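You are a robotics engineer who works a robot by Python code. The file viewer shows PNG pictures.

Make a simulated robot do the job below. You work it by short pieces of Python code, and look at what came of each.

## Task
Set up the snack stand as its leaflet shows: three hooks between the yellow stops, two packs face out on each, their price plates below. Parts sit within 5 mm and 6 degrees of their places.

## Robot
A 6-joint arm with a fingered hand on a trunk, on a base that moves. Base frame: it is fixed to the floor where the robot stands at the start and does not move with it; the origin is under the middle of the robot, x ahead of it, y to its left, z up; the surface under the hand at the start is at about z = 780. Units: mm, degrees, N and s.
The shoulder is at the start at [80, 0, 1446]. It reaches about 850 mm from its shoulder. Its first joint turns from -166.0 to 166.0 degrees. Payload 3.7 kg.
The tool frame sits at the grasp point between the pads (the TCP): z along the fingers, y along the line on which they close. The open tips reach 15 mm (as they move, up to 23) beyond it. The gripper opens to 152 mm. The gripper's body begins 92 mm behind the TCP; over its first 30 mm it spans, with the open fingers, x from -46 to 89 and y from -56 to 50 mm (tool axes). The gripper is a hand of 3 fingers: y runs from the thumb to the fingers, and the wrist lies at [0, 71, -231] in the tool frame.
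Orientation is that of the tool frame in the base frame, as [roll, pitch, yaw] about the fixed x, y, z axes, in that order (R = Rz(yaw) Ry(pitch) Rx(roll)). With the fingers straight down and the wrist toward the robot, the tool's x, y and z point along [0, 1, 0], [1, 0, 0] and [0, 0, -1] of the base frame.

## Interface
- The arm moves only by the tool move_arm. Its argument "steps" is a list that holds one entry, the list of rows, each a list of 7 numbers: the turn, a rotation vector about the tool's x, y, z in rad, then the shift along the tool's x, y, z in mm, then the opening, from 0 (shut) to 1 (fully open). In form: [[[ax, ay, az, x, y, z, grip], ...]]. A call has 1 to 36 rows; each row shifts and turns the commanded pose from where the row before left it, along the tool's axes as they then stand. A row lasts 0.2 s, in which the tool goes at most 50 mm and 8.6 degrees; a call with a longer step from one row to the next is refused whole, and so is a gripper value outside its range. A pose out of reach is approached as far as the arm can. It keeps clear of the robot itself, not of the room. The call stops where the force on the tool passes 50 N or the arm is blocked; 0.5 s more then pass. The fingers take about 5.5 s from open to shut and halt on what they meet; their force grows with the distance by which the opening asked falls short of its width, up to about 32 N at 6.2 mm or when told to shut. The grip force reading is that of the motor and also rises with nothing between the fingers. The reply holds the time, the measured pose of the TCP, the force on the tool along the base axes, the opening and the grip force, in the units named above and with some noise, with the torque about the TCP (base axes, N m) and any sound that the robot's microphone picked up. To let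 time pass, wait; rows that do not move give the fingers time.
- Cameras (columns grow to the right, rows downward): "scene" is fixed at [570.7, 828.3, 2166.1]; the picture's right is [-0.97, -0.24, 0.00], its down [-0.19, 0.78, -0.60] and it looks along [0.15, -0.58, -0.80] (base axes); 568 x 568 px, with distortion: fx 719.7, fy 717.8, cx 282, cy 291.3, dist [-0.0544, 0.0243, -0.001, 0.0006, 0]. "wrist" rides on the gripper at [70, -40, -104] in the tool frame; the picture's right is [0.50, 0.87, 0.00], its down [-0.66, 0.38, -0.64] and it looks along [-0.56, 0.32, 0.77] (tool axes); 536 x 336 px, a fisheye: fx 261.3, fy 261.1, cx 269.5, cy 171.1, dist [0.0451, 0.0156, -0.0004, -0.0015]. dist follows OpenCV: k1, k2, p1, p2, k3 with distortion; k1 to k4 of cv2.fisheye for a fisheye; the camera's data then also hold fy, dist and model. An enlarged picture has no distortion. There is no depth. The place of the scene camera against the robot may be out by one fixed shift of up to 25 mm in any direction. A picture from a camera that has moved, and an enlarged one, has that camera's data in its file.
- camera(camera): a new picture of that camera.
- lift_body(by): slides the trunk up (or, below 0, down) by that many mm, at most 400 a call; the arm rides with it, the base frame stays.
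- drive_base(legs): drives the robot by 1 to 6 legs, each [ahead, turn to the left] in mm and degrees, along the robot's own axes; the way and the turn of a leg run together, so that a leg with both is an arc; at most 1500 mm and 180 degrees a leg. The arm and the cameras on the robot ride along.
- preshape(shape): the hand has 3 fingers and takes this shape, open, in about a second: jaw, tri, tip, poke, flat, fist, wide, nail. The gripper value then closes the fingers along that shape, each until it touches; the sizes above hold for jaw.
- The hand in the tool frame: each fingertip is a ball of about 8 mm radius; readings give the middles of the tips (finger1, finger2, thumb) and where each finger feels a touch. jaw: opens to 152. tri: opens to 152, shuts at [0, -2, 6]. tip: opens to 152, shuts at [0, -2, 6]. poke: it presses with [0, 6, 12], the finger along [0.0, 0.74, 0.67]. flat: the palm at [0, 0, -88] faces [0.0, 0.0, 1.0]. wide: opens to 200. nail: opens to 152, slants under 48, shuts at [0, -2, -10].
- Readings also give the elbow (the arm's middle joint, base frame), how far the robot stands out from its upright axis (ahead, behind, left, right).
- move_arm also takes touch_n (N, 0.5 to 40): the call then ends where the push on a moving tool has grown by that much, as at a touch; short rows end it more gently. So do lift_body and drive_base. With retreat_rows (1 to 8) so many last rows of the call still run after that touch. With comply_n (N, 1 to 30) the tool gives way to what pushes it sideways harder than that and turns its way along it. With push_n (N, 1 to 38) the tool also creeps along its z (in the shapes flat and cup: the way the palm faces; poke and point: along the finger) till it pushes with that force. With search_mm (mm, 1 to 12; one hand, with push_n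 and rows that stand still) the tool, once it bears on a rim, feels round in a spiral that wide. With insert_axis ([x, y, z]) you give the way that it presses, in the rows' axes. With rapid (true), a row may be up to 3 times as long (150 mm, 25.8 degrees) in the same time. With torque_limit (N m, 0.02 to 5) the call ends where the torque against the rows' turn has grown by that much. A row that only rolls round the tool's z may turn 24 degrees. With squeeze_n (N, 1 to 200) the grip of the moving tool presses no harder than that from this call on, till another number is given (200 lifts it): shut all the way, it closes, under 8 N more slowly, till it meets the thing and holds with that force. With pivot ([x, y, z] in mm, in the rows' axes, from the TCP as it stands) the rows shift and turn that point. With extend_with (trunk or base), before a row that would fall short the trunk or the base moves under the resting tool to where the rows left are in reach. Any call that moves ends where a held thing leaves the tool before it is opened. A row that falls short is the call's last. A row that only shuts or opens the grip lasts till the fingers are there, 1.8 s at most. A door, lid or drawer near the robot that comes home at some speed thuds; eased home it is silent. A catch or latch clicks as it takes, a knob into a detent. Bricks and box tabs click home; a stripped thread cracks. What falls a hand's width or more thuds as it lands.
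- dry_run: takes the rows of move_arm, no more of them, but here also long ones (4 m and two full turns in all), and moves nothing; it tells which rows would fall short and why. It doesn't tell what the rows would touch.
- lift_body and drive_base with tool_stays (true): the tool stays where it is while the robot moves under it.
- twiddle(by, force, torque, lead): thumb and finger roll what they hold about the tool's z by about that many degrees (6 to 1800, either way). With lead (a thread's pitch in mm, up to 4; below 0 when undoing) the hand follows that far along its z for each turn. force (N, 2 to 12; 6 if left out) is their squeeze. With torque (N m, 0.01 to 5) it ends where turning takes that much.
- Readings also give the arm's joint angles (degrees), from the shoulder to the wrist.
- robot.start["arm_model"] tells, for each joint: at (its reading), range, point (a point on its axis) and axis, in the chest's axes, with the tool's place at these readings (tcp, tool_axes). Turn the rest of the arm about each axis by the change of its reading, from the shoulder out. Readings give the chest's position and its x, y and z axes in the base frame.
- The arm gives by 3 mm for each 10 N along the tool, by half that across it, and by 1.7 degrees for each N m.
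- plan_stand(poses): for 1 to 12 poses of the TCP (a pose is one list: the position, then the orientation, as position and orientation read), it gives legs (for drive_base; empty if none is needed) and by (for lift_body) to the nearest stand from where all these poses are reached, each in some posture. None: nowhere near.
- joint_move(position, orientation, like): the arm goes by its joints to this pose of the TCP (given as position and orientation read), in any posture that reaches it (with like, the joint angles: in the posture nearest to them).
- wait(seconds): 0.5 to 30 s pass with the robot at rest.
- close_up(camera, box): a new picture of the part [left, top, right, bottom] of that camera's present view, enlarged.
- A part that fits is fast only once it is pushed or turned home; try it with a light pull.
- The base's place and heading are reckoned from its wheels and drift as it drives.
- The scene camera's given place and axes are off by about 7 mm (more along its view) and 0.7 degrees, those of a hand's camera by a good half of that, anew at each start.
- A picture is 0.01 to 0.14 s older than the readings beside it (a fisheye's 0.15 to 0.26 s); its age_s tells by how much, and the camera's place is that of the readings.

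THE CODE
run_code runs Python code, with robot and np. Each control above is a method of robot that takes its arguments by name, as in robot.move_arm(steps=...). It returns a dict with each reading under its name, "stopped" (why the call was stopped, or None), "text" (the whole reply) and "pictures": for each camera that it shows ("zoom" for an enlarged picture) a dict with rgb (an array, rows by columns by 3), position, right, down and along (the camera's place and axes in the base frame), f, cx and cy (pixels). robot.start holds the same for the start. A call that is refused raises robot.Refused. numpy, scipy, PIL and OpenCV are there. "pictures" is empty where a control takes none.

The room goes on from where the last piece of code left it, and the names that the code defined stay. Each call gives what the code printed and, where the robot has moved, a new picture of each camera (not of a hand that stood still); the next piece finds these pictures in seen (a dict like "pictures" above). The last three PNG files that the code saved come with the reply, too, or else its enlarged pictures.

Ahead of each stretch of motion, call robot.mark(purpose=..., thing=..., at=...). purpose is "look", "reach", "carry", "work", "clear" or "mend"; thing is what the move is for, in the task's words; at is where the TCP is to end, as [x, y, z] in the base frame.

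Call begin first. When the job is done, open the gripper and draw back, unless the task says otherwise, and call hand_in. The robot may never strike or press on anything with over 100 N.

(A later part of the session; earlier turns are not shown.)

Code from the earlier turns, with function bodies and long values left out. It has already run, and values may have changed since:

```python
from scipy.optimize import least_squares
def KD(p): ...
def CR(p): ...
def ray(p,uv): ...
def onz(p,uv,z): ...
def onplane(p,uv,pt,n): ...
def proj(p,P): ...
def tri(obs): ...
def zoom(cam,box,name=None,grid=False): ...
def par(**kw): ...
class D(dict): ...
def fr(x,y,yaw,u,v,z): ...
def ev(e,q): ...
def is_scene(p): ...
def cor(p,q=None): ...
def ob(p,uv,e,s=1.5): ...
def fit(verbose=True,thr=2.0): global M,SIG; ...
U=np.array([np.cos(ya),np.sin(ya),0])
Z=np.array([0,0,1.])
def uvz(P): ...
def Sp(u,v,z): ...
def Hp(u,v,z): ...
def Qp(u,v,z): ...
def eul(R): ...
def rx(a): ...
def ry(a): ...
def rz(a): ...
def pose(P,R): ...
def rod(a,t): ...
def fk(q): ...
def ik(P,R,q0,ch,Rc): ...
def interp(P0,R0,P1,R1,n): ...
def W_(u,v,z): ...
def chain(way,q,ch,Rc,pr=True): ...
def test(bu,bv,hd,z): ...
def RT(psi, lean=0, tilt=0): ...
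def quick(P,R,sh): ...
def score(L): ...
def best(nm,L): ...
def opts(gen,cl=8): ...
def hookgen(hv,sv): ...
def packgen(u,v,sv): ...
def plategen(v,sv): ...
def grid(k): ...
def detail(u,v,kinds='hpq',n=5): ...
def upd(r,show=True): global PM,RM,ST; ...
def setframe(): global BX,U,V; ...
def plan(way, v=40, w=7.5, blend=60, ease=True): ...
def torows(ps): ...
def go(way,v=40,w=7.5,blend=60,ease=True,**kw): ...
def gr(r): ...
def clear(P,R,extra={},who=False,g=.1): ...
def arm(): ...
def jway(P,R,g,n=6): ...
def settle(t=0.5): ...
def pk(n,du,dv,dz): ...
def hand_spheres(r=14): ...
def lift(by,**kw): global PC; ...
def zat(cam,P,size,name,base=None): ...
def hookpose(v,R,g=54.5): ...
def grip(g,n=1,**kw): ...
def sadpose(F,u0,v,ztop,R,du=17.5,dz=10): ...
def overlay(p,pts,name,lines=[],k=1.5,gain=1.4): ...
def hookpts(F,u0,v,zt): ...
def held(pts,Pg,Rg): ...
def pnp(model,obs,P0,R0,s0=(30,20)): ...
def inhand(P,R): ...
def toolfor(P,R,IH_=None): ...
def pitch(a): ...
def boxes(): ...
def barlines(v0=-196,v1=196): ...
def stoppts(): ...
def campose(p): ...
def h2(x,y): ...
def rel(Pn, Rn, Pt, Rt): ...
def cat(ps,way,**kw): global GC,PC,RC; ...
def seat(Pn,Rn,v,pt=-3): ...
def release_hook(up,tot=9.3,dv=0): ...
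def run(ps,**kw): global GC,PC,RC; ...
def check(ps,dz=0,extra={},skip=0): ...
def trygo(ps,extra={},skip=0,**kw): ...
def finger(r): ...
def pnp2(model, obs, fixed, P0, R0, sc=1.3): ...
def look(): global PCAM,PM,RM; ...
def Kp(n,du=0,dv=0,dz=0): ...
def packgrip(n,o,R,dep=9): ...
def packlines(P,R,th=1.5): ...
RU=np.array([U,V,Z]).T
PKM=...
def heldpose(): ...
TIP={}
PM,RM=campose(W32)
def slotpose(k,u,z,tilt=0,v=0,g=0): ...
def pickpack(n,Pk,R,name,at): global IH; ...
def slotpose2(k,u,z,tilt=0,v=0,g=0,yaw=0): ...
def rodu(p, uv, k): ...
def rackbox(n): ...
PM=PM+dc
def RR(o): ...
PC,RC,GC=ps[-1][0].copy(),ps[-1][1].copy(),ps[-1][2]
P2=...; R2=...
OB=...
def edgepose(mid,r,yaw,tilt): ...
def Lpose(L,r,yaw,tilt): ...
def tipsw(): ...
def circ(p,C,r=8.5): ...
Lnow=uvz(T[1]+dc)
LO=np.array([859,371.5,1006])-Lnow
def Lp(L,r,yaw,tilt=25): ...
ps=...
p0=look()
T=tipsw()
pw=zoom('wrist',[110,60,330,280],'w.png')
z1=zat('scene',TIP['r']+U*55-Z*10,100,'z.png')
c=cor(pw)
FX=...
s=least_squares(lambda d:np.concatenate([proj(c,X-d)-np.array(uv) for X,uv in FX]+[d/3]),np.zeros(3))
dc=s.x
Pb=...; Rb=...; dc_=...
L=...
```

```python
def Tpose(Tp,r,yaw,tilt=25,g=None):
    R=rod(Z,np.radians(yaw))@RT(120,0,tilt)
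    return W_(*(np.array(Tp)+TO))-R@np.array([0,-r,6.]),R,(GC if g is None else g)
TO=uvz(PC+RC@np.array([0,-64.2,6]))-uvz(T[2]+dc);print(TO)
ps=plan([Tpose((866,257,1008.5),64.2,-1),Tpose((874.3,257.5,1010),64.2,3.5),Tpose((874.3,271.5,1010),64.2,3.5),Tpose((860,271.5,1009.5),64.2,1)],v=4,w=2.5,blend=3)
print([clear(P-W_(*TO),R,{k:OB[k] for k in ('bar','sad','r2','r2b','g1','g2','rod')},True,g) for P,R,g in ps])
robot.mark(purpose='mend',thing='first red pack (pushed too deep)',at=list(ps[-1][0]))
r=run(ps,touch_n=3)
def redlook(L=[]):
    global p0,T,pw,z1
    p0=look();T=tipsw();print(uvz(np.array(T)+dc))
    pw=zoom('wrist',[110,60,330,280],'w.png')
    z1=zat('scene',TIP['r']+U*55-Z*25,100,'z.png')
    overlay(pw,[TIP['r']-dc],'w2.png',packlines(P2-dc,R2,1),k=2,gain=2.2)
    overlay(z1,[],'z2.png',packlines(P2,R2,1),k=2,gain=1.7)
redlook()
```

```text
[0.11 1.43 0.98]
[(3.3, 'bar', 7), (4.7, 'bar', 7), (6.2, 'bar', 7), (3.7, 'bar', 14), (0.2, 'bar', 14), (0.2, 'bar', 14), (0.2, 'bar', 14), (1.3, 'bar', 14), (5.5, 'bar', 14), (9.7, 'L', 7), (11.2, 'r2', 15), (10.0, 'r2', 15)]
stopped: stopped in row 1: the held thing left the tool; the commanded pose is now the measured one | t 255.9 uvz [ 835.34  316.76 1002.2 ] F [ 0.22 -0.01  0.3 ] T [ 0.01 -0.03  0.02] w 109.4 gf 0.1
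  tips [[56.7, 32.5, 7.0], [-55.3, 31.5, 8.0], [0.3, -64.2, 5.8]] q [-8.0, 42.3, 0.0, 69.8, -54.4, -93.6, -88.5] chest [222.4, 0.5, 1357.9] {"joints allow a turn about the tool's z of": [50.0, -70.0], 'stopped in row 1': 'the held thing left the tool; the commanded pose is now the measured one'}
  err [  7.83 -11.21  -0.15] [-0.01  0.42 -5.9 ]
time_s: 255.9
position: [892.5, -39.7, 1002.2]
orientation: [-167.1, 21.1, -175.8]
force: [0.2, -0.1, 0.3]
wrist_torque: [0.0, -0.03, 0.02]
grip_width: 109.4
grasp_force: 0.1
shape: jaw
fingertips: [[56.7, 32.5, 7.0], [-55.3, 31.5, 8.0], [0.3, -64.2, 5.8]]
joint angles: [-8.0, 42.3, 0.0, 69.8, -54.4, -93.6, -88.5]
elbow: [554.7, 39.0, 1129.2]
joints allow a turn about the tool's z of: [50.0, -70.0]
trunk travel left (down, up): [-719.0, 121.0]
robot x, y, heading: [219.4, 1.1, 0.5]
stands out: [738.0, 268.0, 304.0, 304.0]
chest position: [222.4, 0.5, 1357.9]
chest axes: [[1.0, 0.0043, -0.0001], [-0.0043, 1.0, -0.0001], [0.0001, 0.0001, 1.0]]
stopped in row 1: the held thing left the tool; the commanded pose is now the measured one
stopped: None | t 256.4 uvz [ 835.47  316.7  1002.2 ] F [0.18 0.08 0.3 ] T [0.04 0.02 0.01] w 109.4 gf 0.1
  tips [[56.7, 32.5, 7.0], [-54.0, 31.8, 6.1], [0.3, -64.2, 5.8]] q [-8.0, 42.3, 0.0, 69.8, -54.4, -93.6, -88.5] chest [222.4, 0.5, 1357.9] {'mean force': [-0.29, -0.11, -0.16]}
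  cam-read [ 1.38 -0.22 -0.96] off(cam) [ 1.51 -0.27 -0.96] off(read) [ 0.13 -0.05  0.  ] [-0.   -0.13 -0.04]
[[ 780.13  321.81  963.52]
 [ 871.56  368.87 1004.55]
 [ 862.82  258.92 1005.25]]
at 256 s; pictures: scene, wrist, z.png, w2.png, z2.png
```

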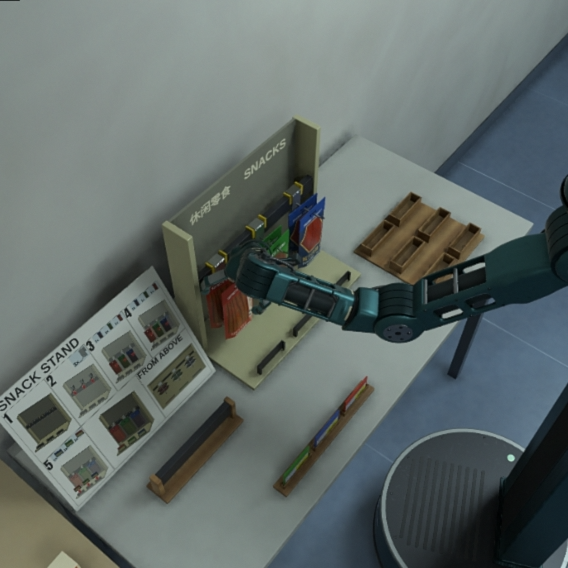

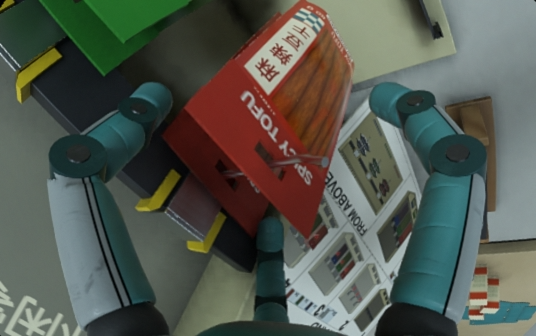

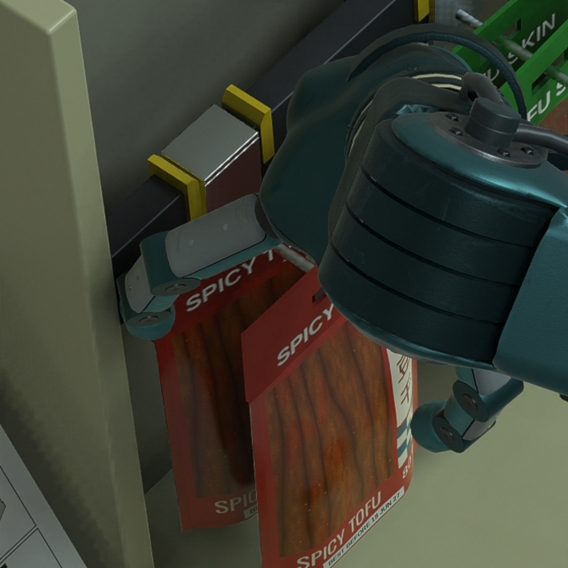

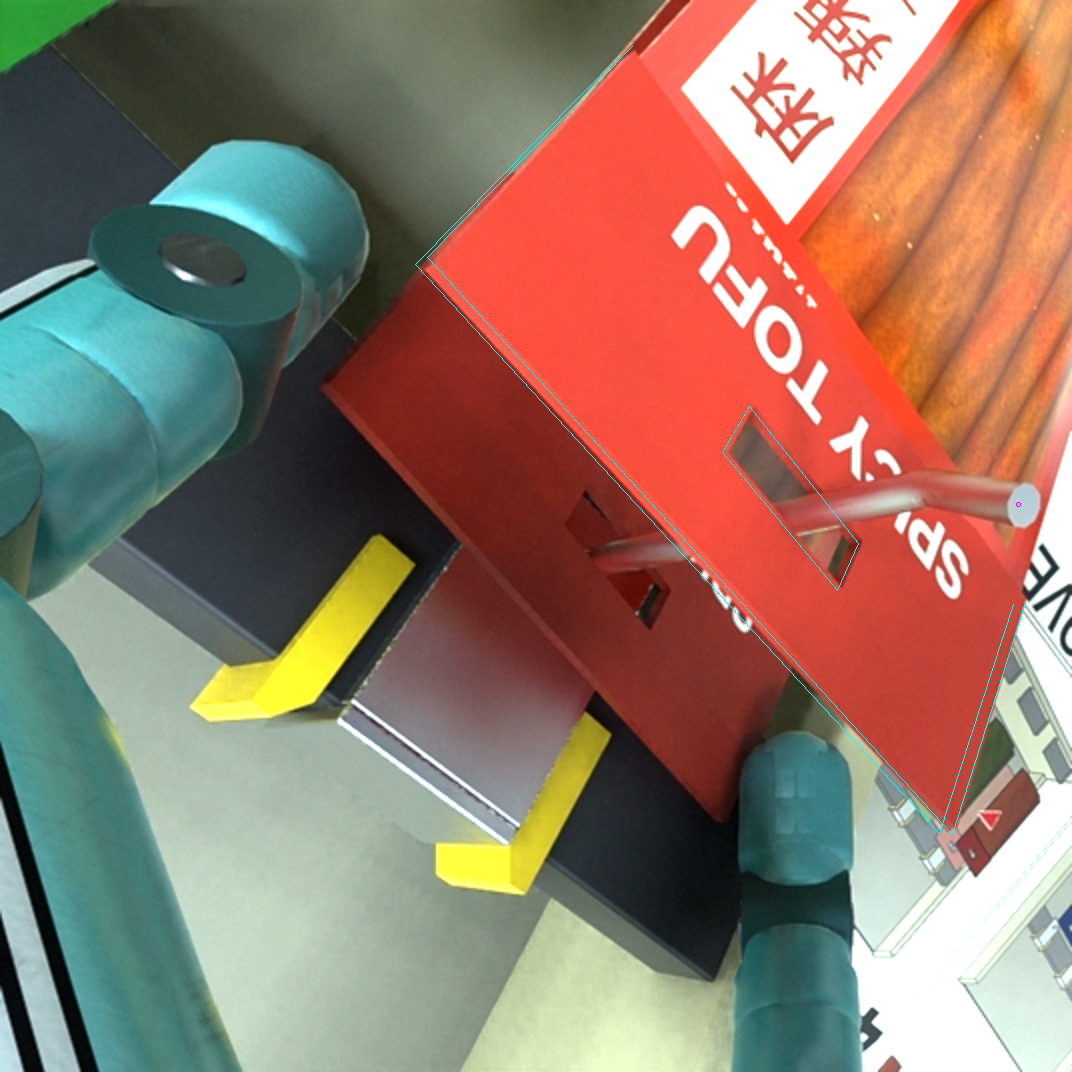

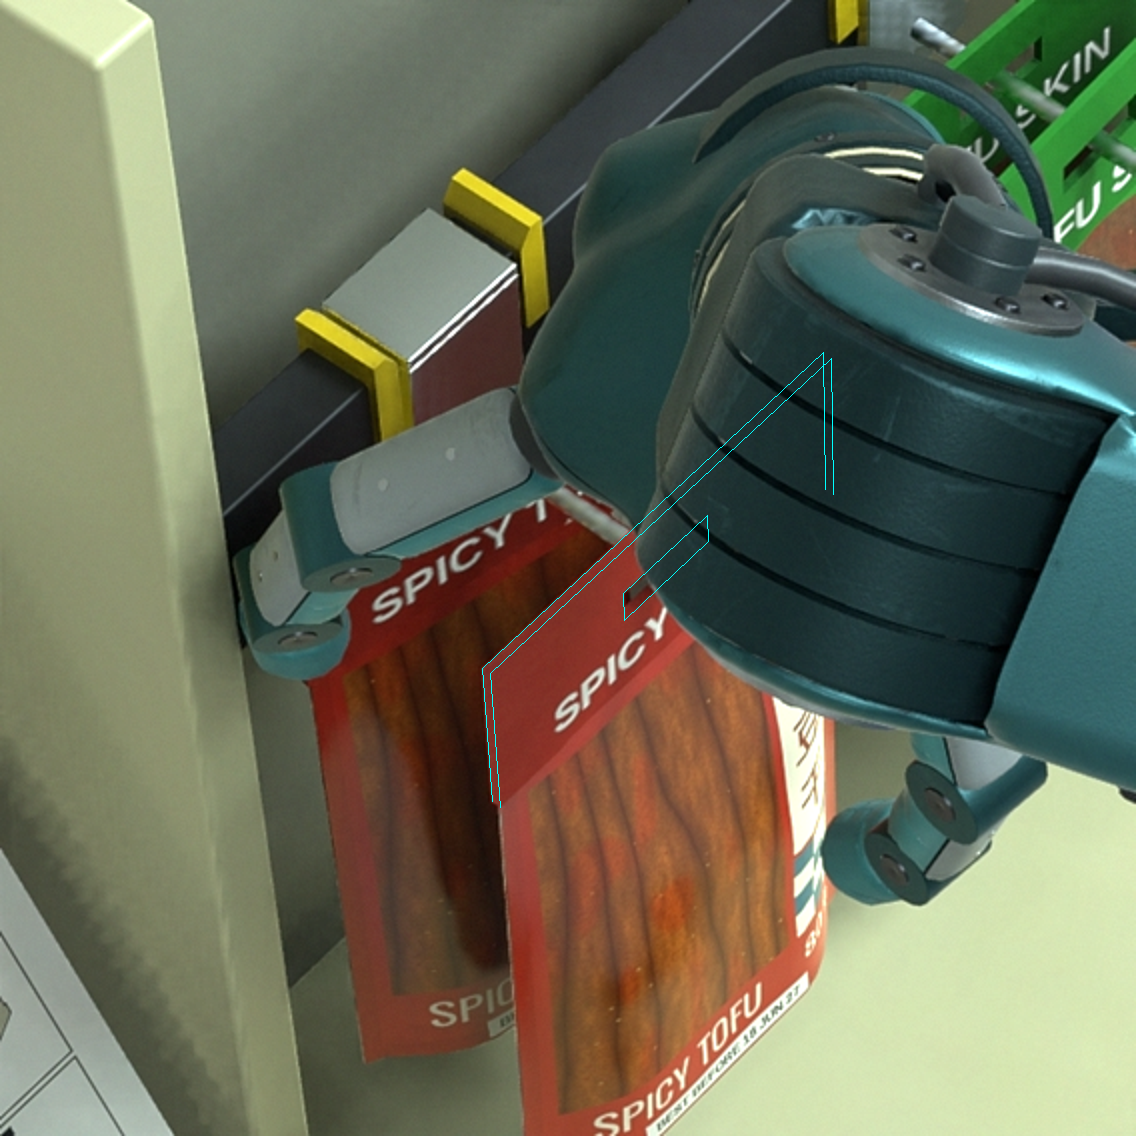

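```python
TO=uvz(PC+RC@np.array([0,-64.2,6]))-np.array([862.3,258.2,1005.9]);print(TO)
ps=plan([Tpose((866.5,257,1008.5),64.2,-1),Tpose((874.3,257.5,1010),64.2,3.5),Tpose((874.3,271.5,1010),64.2,3.5),Tpose((860,271.5,1009.5),64.2,1)],v=4,w=2.5,blend=3)
r=run(ps,touch_n=3)
redlook()
```

```text
[-0.14  0.46  4.22]
stopped: stopped in row 6: the force on the tool changed by as much as was asked; the commanded pose now lies on the row's line, as far along as the tool got | t 258.2 uvz [ 838.46  314.07 1005.7 ] F [-1.65  0.05  0.  ] T [-0.03 -0.03 -0.16] w 113.2 gf 0.0
  tips [[56.7, 32.5, 7.0], [-54.0, 31.8, 6.1], [0.3, -64.2, 5.8]] q [-6.4, 39.4, 0.0, 76.3, -51.1, -88.7, -96.4] chest [221.4, 2.3, 1358.8] {'touch': [None, None, [-4.6, -69.6, 14.4]], "joints allow a turn about the tool's z of": [50.0, -70.0], 'stopped in row 6': "the force on the tool changed by as much as was asked; the commanded pose now lies on the row's line, as far along as the tool got"}
  err [ 11.19 -12.92   0.11] [-0.25 -0.09  1.81]
time_s: 258.2
position: [894.3, -43.4, 1005.7]
orientation: [-166.6, 21.4, -167.9]
force: [-1.5, 0.7, 0.0]
wrist_torque: [-0.04, -0.01, -0.16]
grip_width: 113.2
grasp_force: 0.0
shape: jaw
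fingertips: [[56.7, 32.5, 7.0], [-54.0, 31.8, 6.1], [0.3, -64.2, 5.8]]
touch: [-, -, [-4.6, -69.6, 14.4]]
joint angles: [-6.4, 39.4, 0.0, 76.3, -51.1, -88.7, -96.4]
elbow: [545.5, 29.3, 1117.5]
joints allow a turn about the tool's z of: [50.0, -70.0]
trunk travel left (down, up): [-719.0, 121.0]
robot x, y, heading: [219.4, 1.1, 0.5]
stands out: [733.0, 268.0, 304.0, 304.0]
chest position: [221.4, 2.3, 1358.8]
chest axes: [[1.0, 0.0043, 0.0006], [-0.0043, 1.0, -0.0001], [-0.0006, 0.0001, 1.0]]
stopped in row 6: the force on the tool changed by as much as was asked; the commanded pose now lies on the row's line, as far along as the tool got
stopped: None | t 258.7 uvz [ 838.43  313.62 1005.8 ] F [-2.72  0.24  0.3 ] T [ 0.   -0.03 -0.18] w 113.1 gf 0.0
  tips [[56.7, 32.5, 7.0], [-54.0, 31.8, 6.1], [0.3, -64.2, 5.8]] q [-6.3, 39.3, 0.0, 76.4, -51.0, -88.6, -96.6] chest [221.3, 2.3, 1358.8] {'mean force': [-2.74, 0.59, 0.25], 'touch': [None, None, [-5.6, -69.2, 14.4]]}
  cam-read [ 0.39 -0.86  0.56] off(cam) [ 0.37 -1.31  0.66] off(read) [-0.03 -0.45  0.1 ] [ 0.14 -0.02  0.15]
[[ 782.24  310.25  968.26]
 [ 866.03  369.5  1009.78]
 [ 872.5   259.4  1010.69]]
at 259 s; pictures: scene, wrist, z.png, w2.png, z2.png
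```

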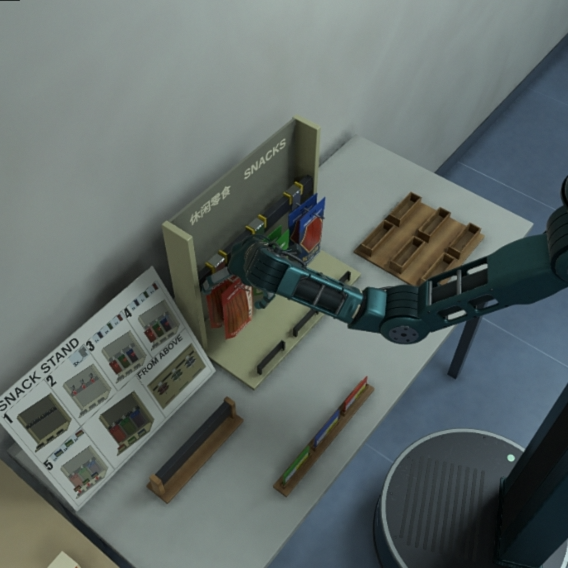

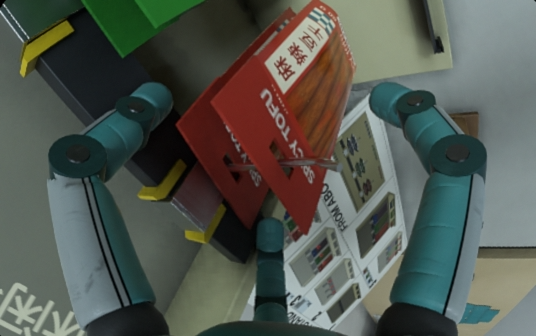

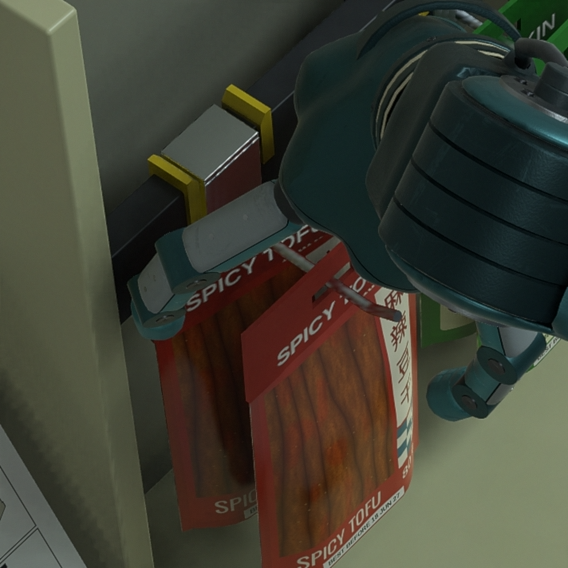

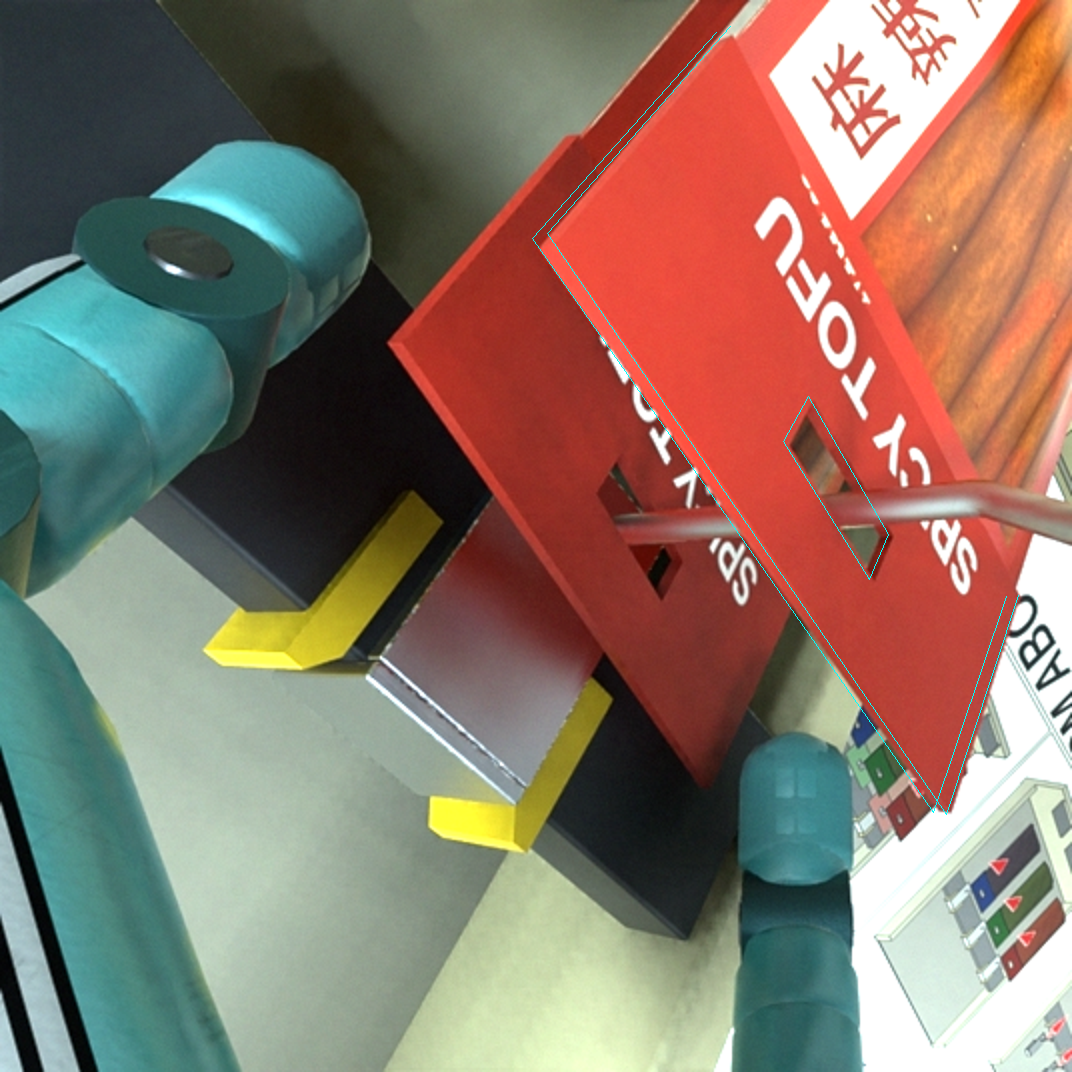

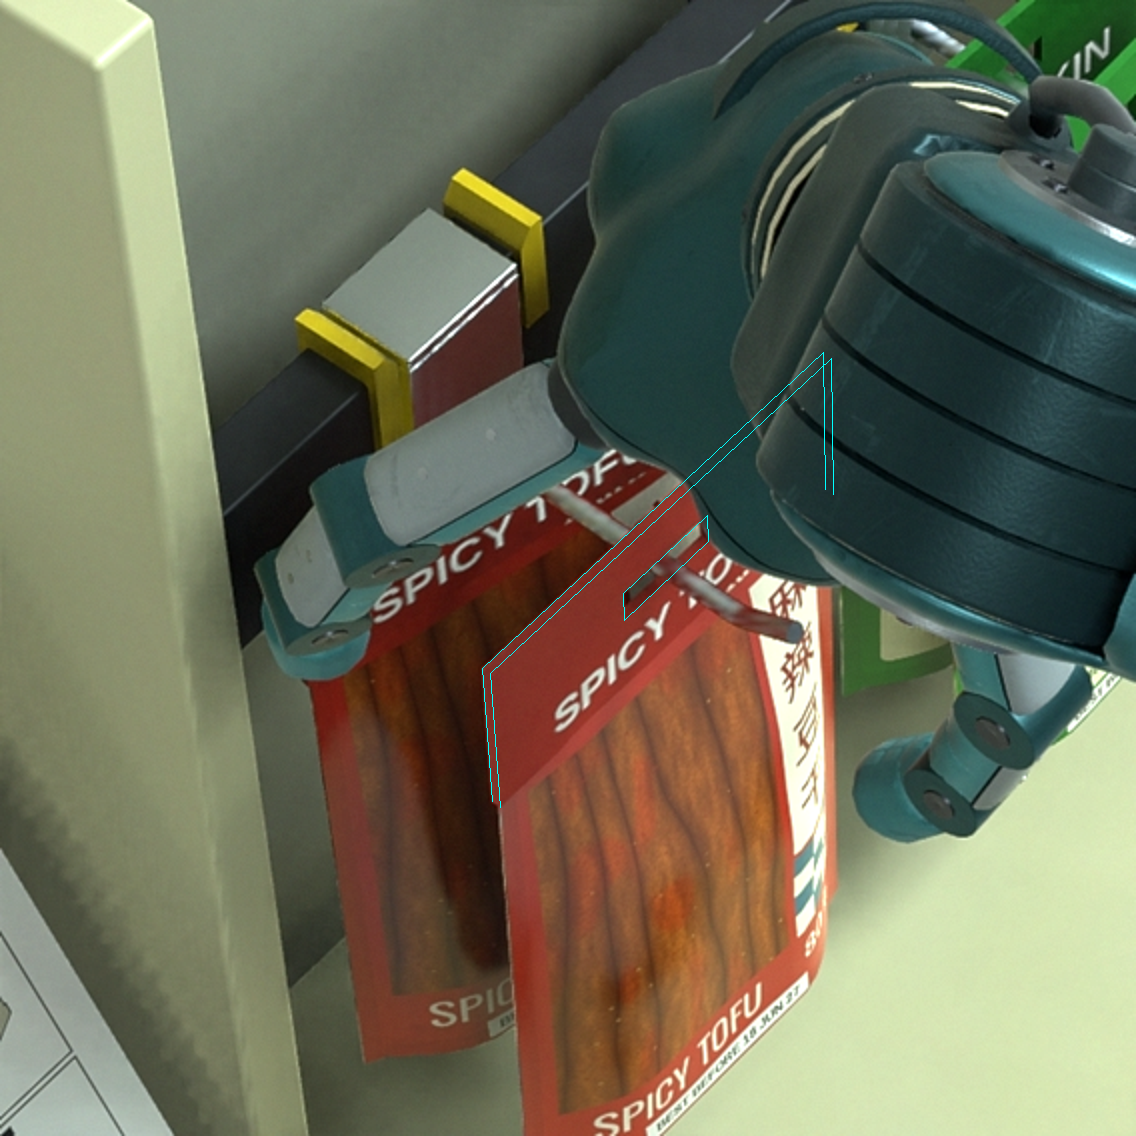

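```python
TO=uvz(PC+RC@np.array([0,-64.2,6]))-np.array([873.6,259.4,1010.5]);print(TO)
ps=plan([Tpose((872,259.6,1012),64.2,3.3),Tpose((872,261,1017.5),64.2,3.3),Tpose((872,272,1017.5),64.2,3.3),Tpose((858.3,271.5,1017.3),64.2,1)],v=4,w=2.5,blend=2.5)
r=run(ps,touch_n=4.5)
redlook()
```

```text
[-0.83  0.73  3.62]
stopped: None | t 261.1 uvz [ 826.39  326.4  1012.7 ] F [-0.43 -0.51  0.5 ] T [ 0.02 -0.01  0.01] w 113.3 gf 0.0
  tips [[56.7, 32.5, 7.0], [-54.0, 31.8, 6.1], [-0.6, -64.3, 6.5]] q [-8.4, 39.3, 0.0, 78.3, -52.0, -92.0, -95.9] chest [222.5, 1.5, 1358.9] {"joints allow a turn about the tool's z of": [40.0, -70.0]}
  err [ 1.52 -0.86 -0.09] [ 0.3  -0.08  0.9 ]
stopped: None | t 261.6 uvz [ 826.35  326.49 1012.6 ] F [ 0.57 -0.3  -0.1 ] T [ 0.02  0.04 -0.01] w 113.3 gf 0.1
  tips [[56.7, 32.5, 7.0], [-54.0, 31.8, 6.1], [-0.6, -64.3, 6.5]] q [-8.4, 39.3, 0.0, 78.2, -52.0, -92.0, -95.9] chest [222.5, 1.4, 1358.9] {'mean force': [0.46, 0.16, -0.03]}
  cam-read [-0.13 -0.43 -0.41] off(cam) [ 1.35 -1.2  -0.6 ] off(read) [ 1.48 -0.77 -0.19] [0.36 0.08 0.89]
[[ 769.47  324.89  974.26]
 [ 854.5   382.21 1015.97]
 [ 859.94  272.4  1015.68]]
at 262 s; pictures: scene, wrist, z.png, w2.png, z2.png
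```

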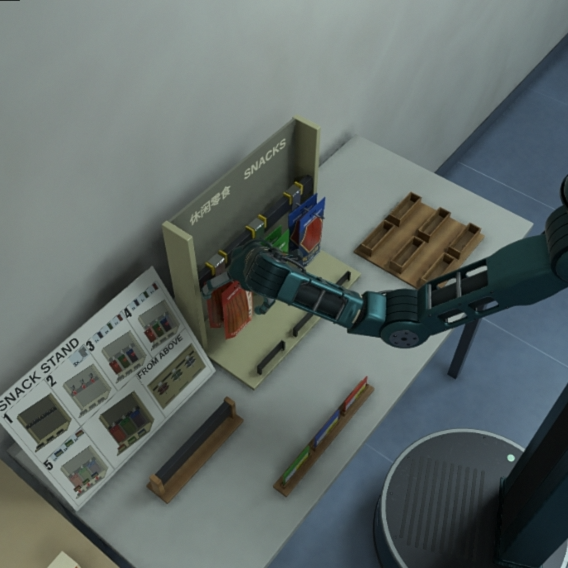

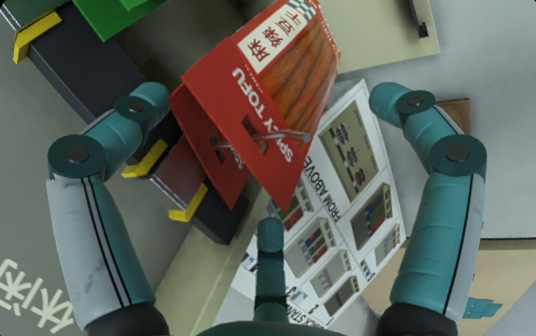

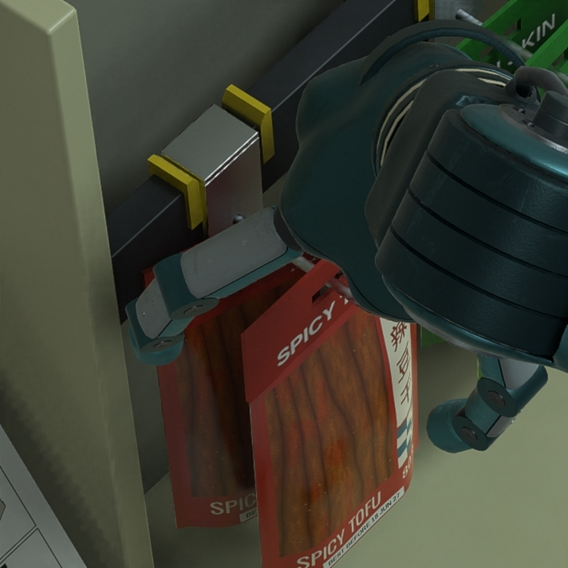

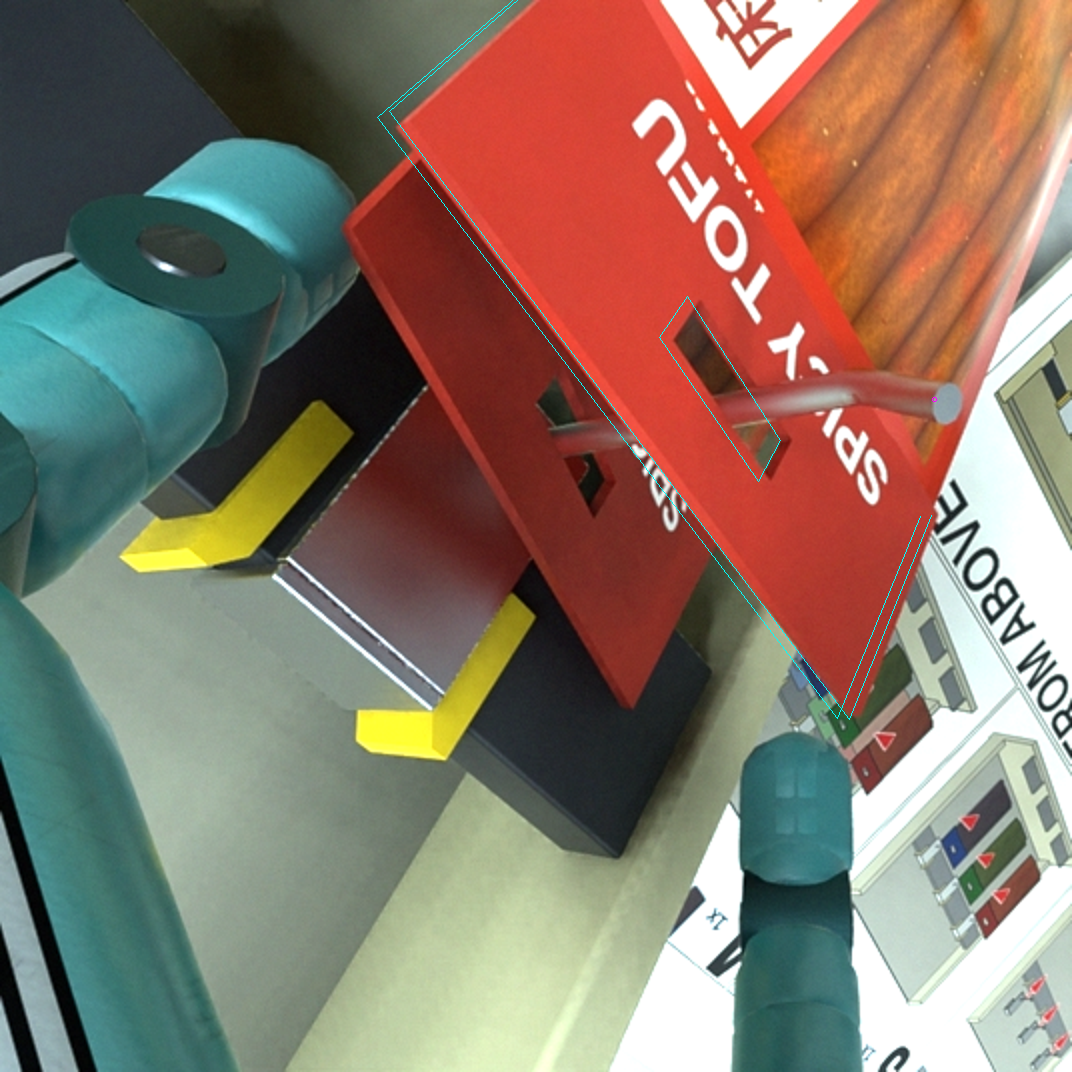

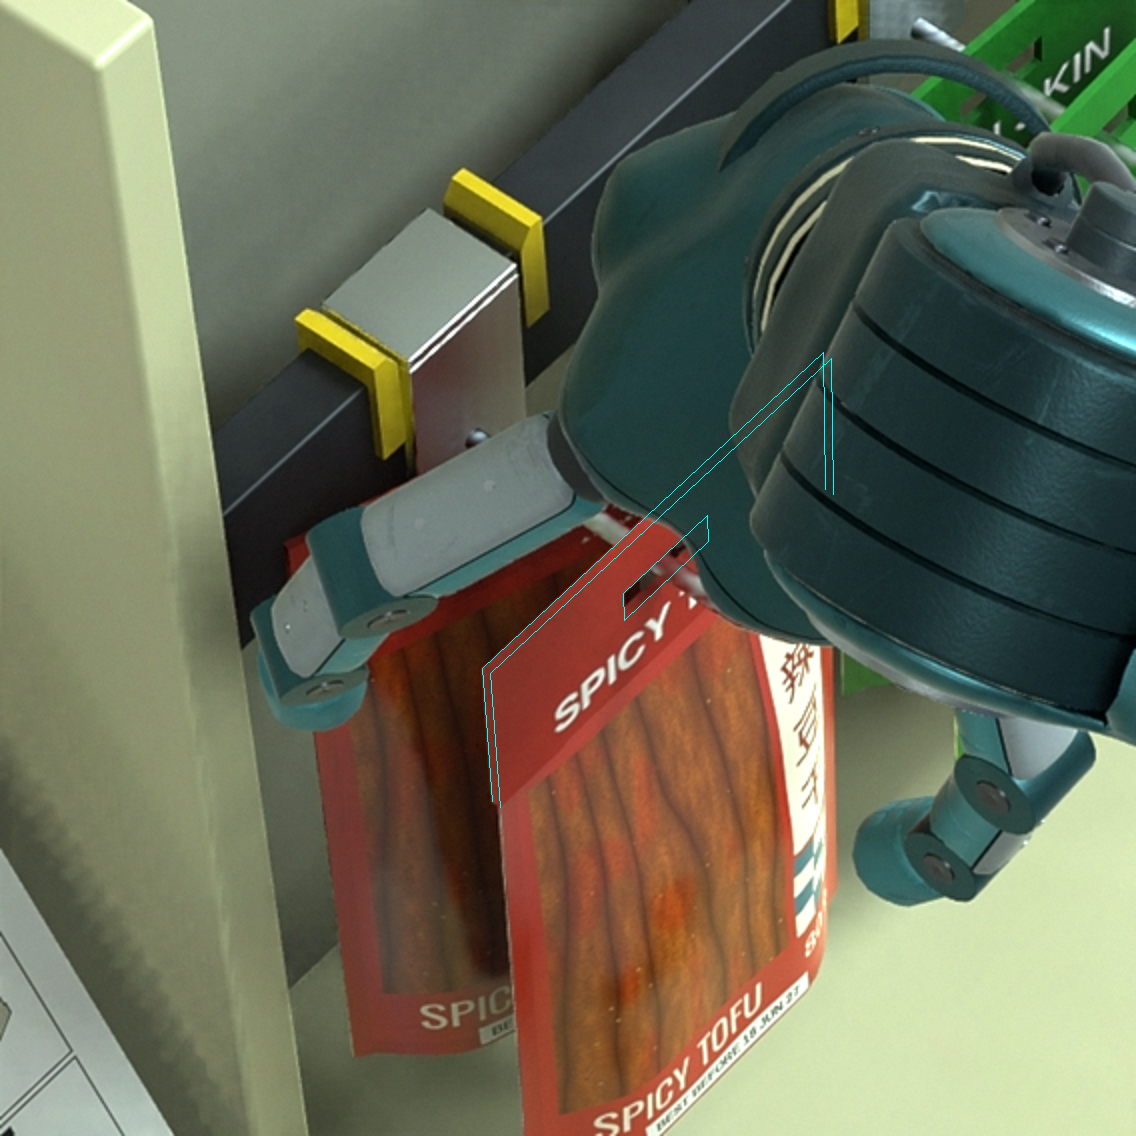

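```python
def camfix(FX):
    global dc
    c=cor(pw);s=least_squares(lambda d:np.concatenate([proj(c,X-d)-np.array(uv) for X,uv in FX]+[d/3]),np.zeros(3));dc=s.x;print('dc',uvz(dc),s.fun.round(1));print(uvz(np.array(T)+dc))
    return [(pw,X,uv) for X,uv in FX]
k2=lambda n:P2+R2@np.array(PKM[n],float)
fx=camfix([(TIP['r'],h2(947,403)),(k2('TRb'),h2(396,125)),(k2('TLf'),h2(857,718)),(k2('sTR'),h2(673,341)),(k2('sTL'),h2(770,481))])
Pb,Rb,dc_=pnp2(PKM,[(pw,'TRb',h2(341,229)),(pw,'TLf',h2(631,710)),(pw,'sTL',h2(594,517)),(pw,'sBL',h2(616,480)),(pw,'sTR',h2(535,404)),(z1,'TLb',h2(285,543)),(z1,'BL',h2(354,1056))],fx,Pb,Rb,sc=3)
print(uvz(Pb+Rb@np.array([0,48,0])),uvz(Pb+Rb@np.array([0,0,-12])),uvz(Pb+Rb@np.array([0,-48,0])))
```

```text
dc [-0.37 -0.98 -2.69] [-0.8 -0.3  0.7 -0.4  0.9  0.3 -0.5 -0.5 -0.2  1.1 -0.2 -0.3 -0.9]
[[ 769.57  323.24  975.61]
 [ 854.6   380.56 1017.32]
 [ 860.03  270.75 1017.03]]
pnp2 [ 868.41  317.48 1013.68] rot [ -0.09  -1.05 -18.87] camshift [-0.53 -1.09 -2.54] res [-0.2 -1.3  0.  -0.2 -0.2  1.2  0.2  0.9  0.4 -0.4 -1.2  0.6  0.5 -0.5 -1.  -0.3  1.  -0.   0.7  0.1 -0.5 -0.4 -0.3  1. ]
[ 883.93  362.9  1013.75] [ 868.63  317.43 1001.68] [ 852.89  272.06 1013.61]
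at 262 s; pictures: none, as the robot has not moved
```

```python
TO=uvz(PC+RC@np.array([0,-64.2,6]))-np.array([860.0,270.8,1017.0]);print(TO)
ps=plan([Tpose((855.7,269.3,1017),64.2,0.5)],v=2)
r=run(ps,touch_n=4);assert not r['bad']
ps=plan([Tpose((858.5,269.3,1019),64.2,0),Tpose((858,272,1031),64.2,-1),Tpose((846.2,302,1031),64.2,-1),Tpose((846.2,302,1020.5),64.2,-1)],v=7,w=2.5,blend=[1.5,4,4])
print(min([clear(P-W_(*TO),R,{k:OB[k] for k in ('bar','sad','r2','r2b','g1','g2','rod')},True,g) for P,R,g in ps]));check(ps)
r=run(ps);assert not r['bad']
ps=plan([Tpose((849.3,292,1020),64.2,-1),Tpose((854,283,1019.5),64.2,-1)],v=3,blend=3)
r=run(ps,touch_n=4)
redlook()
```

```text
[-2.53  1.43  3.92]
stopped: None | t 262.9 uvz [ 822.18  324.81 1011.4 ] F [0.62 0.59 0.  ] T [-0.02  0.02  0.  ] w 113.3 gf 0.0
  tips [[56.7, 32.5, 7.0], [-54.0, 31.8, 6.1], [-0.6, -64.3, 6.5]] q [-8.7, 38.7, 0.0, 79.4, -52.4, -92.8, -95.9] chest [222.6, 1.4, 1358.9] {"joints allow a turn about the tool's z of": [40.0, -70.0]}
  err [ 1.13 -1.24 -1.39] [0.25 0.01 0.8 ]
(1.5, 'r2', 14)
rows 11 ikerr 0.0 margin (18.2, 7) minelbow 73 clear (13.8, 'L', 7, 2) elbowz 1119 qend [-13.  42.  73. -55. -96. -90.]
stopped: None | t 265.4 uvz [ 814.82  357.57 1015.4 ] F [-0.88  0.27  0.2 ] T [ 0.02 -0.   -0.03] w 113.3 gf 0.0
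  tips [[56.7, 32.5, 7.0], [-54.0, 31.8, 6.1], [-0.6, -64.3, 6.5]] q [-12.5, 41.7, 0.0, 74.2, -54.5, -95.4, -91.3] chest [222.4, 1.4, 1358.9] {"joints allow a turn about the tool's z of": [40.0, -70.0]}
  err [ 1.8  -2.01 -0.89] [ 0.38 -0.04  0.73]
stopped: None | t 267.5 uvz [ 823.07  340.43 1015.2 ] F [-0.56 -1.22 -0.5 ] T [-0.01 -0.02 -0.01] w 113.3 gf 0.0
  tips [[56.7, 32.5, 7.0], [-54.0, 31.8, 6.1], [-0.6, -64.3, 6.5]] q [-10.3, 40.9, 0.0, 75.7, -53.6, -94.2, -93.0] chest [222.6, 1.5, 1358.9] {"joints allow a turn about the tool's z of": [40.0, -70.0]}
  err [ 2.26 -0.14 -0.09] [ 0.38 -0.04  0.73]
stopped: None | t 268.0 uvz [ 823.12  340.56 1015.4 ] F [ 0.22 -0.77  0.  ] T [0.   0.   0.03] w 113.3 gf 0.0
  tips [[56.7, 32.5, 7.0], [-54.0, 31.8, 6.1], [-0.6, -64.3, 6.5]] q [-10.3, 40.9, 0.0, 75.7, -53.6, -94.2, -93.0] chest [222.5, 1.5, 1358.9] {'mean force': [0.27, 0.37, -0.16]}
  cam-read [-0.19 -1.88 -0.51] off(cam) [ 2.12 -1.89 -0.4 ] off(read) [ 2.31 -0.01  0.11] [ 0.39 -0.04  0.85]
[[ 766.31  337.88  978.21]
 [ 853.25  392.11 1020.11]
 [ 854.77  282.18 1019.76]]
at 268 s; pictures: scene, wrist, z.png, w2.png, z2.png
```

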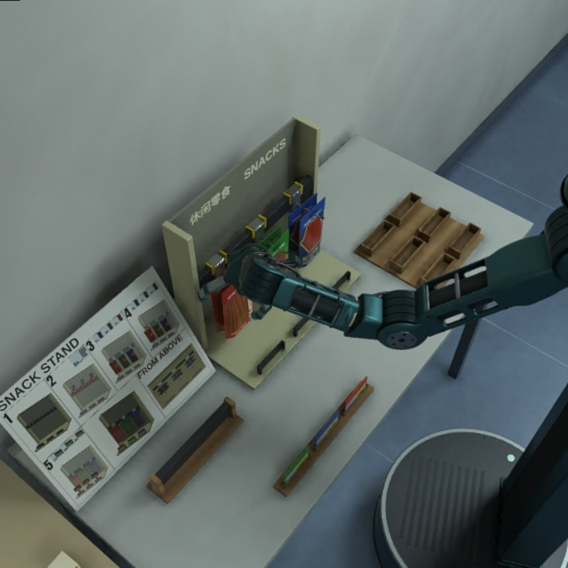

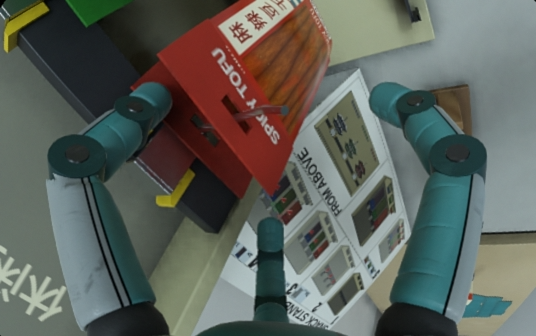

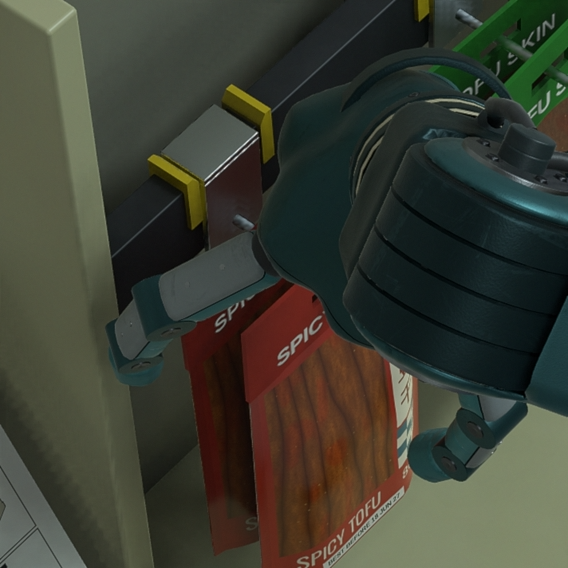

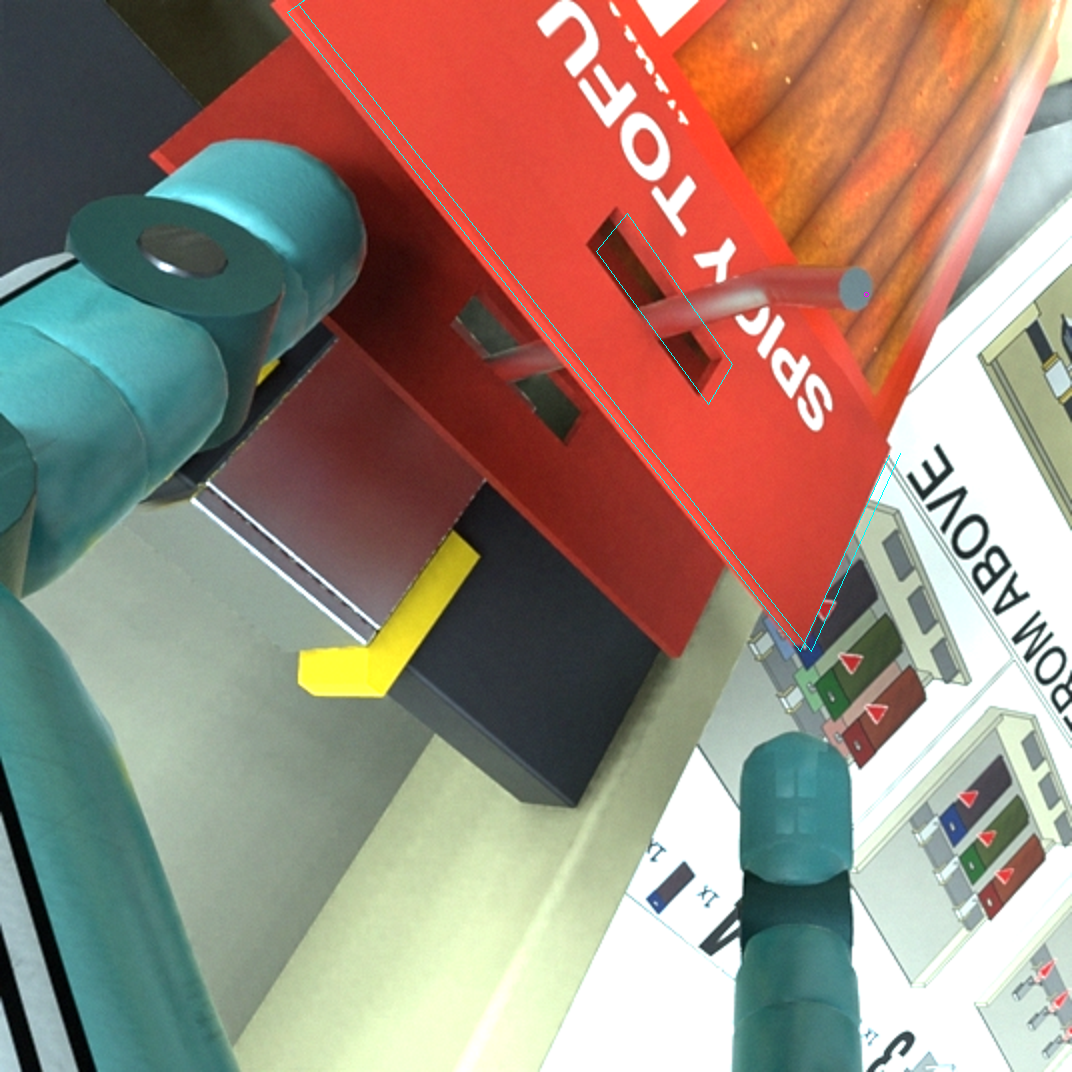

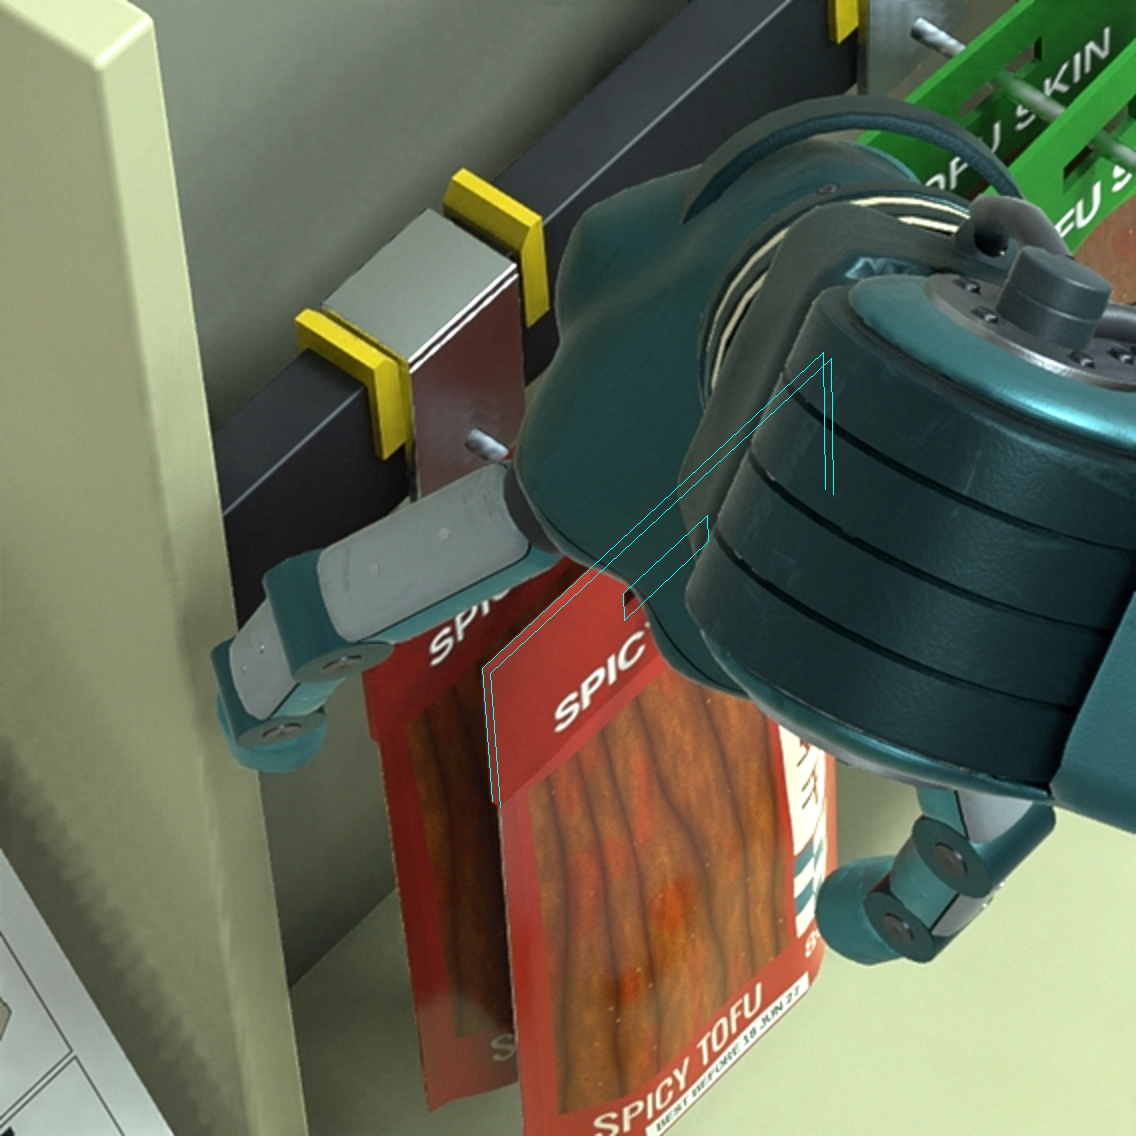

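```python
fx=camfix([(TIP['r'],h2(855,289)),(k2('TRb'),h2(271,8)),(k2('TLf'),h2(804,646)),(k2('sTR'),h2(586,244)),(k2('sTL'),h2(698,396)),(k2('HL'),h2(892,447))])
Pb,Rb,dc_=pnp2(PKM,[(pw,'TRb',h2(150,156)),(pw,'TLf',h2(677,659)),(pw,'sTL',h2(564,445)),(pw,'sTR',h2(450,325)),(z1,'HL',h2(380,741)),(z1,'BL',h2(429,1112))],fx,Pb,RU,sc=3)
print(uvz(Pb+Rb@np.array([0,48,0])),uvz(Pb+Rb@np.array([0,0,-12])),uvz(Pb+Rb@np.array([0,-48,0])),uvz(Pb+Rb@np.array([0,0,-95])))
```

```text
dc [-1.57  0.02 -2.37] [-1.1 -0.7  1.6 -1.8 -0.6  0.2 -0.3  0.4  0.2  1.4 -0.1  1.7 -0.5  0.2 -0.8]
[[ 765.11  338.87  978.52]
 [ 852.05  393.11 1020.43]
 [ 853.57  283.18 1020.08]]
pnp2 [ 866.07  317.28 1013.94] rot [-0.77 -0.56  2.25] camshift [-1.65 -0.03 -2.28] res [ 0.1 -0.7  0.5 -0.3  0.3  1.4 -1.1 -0.3 -0.6  0.8  0.2 -0.2 -1.1 -0.7  1.9 -1.6 -0.7  0.  -0.2  0.4  0.2  1.4 -0.1  1.7]
[ 864.19  365.24 1013.29] [ 866.19  317.12 1001.95] [ 867.95  269.32 1014.6 ] [867.01 316.02 918.96]
at 268 s; pictures: none, as the robot has not moved
```

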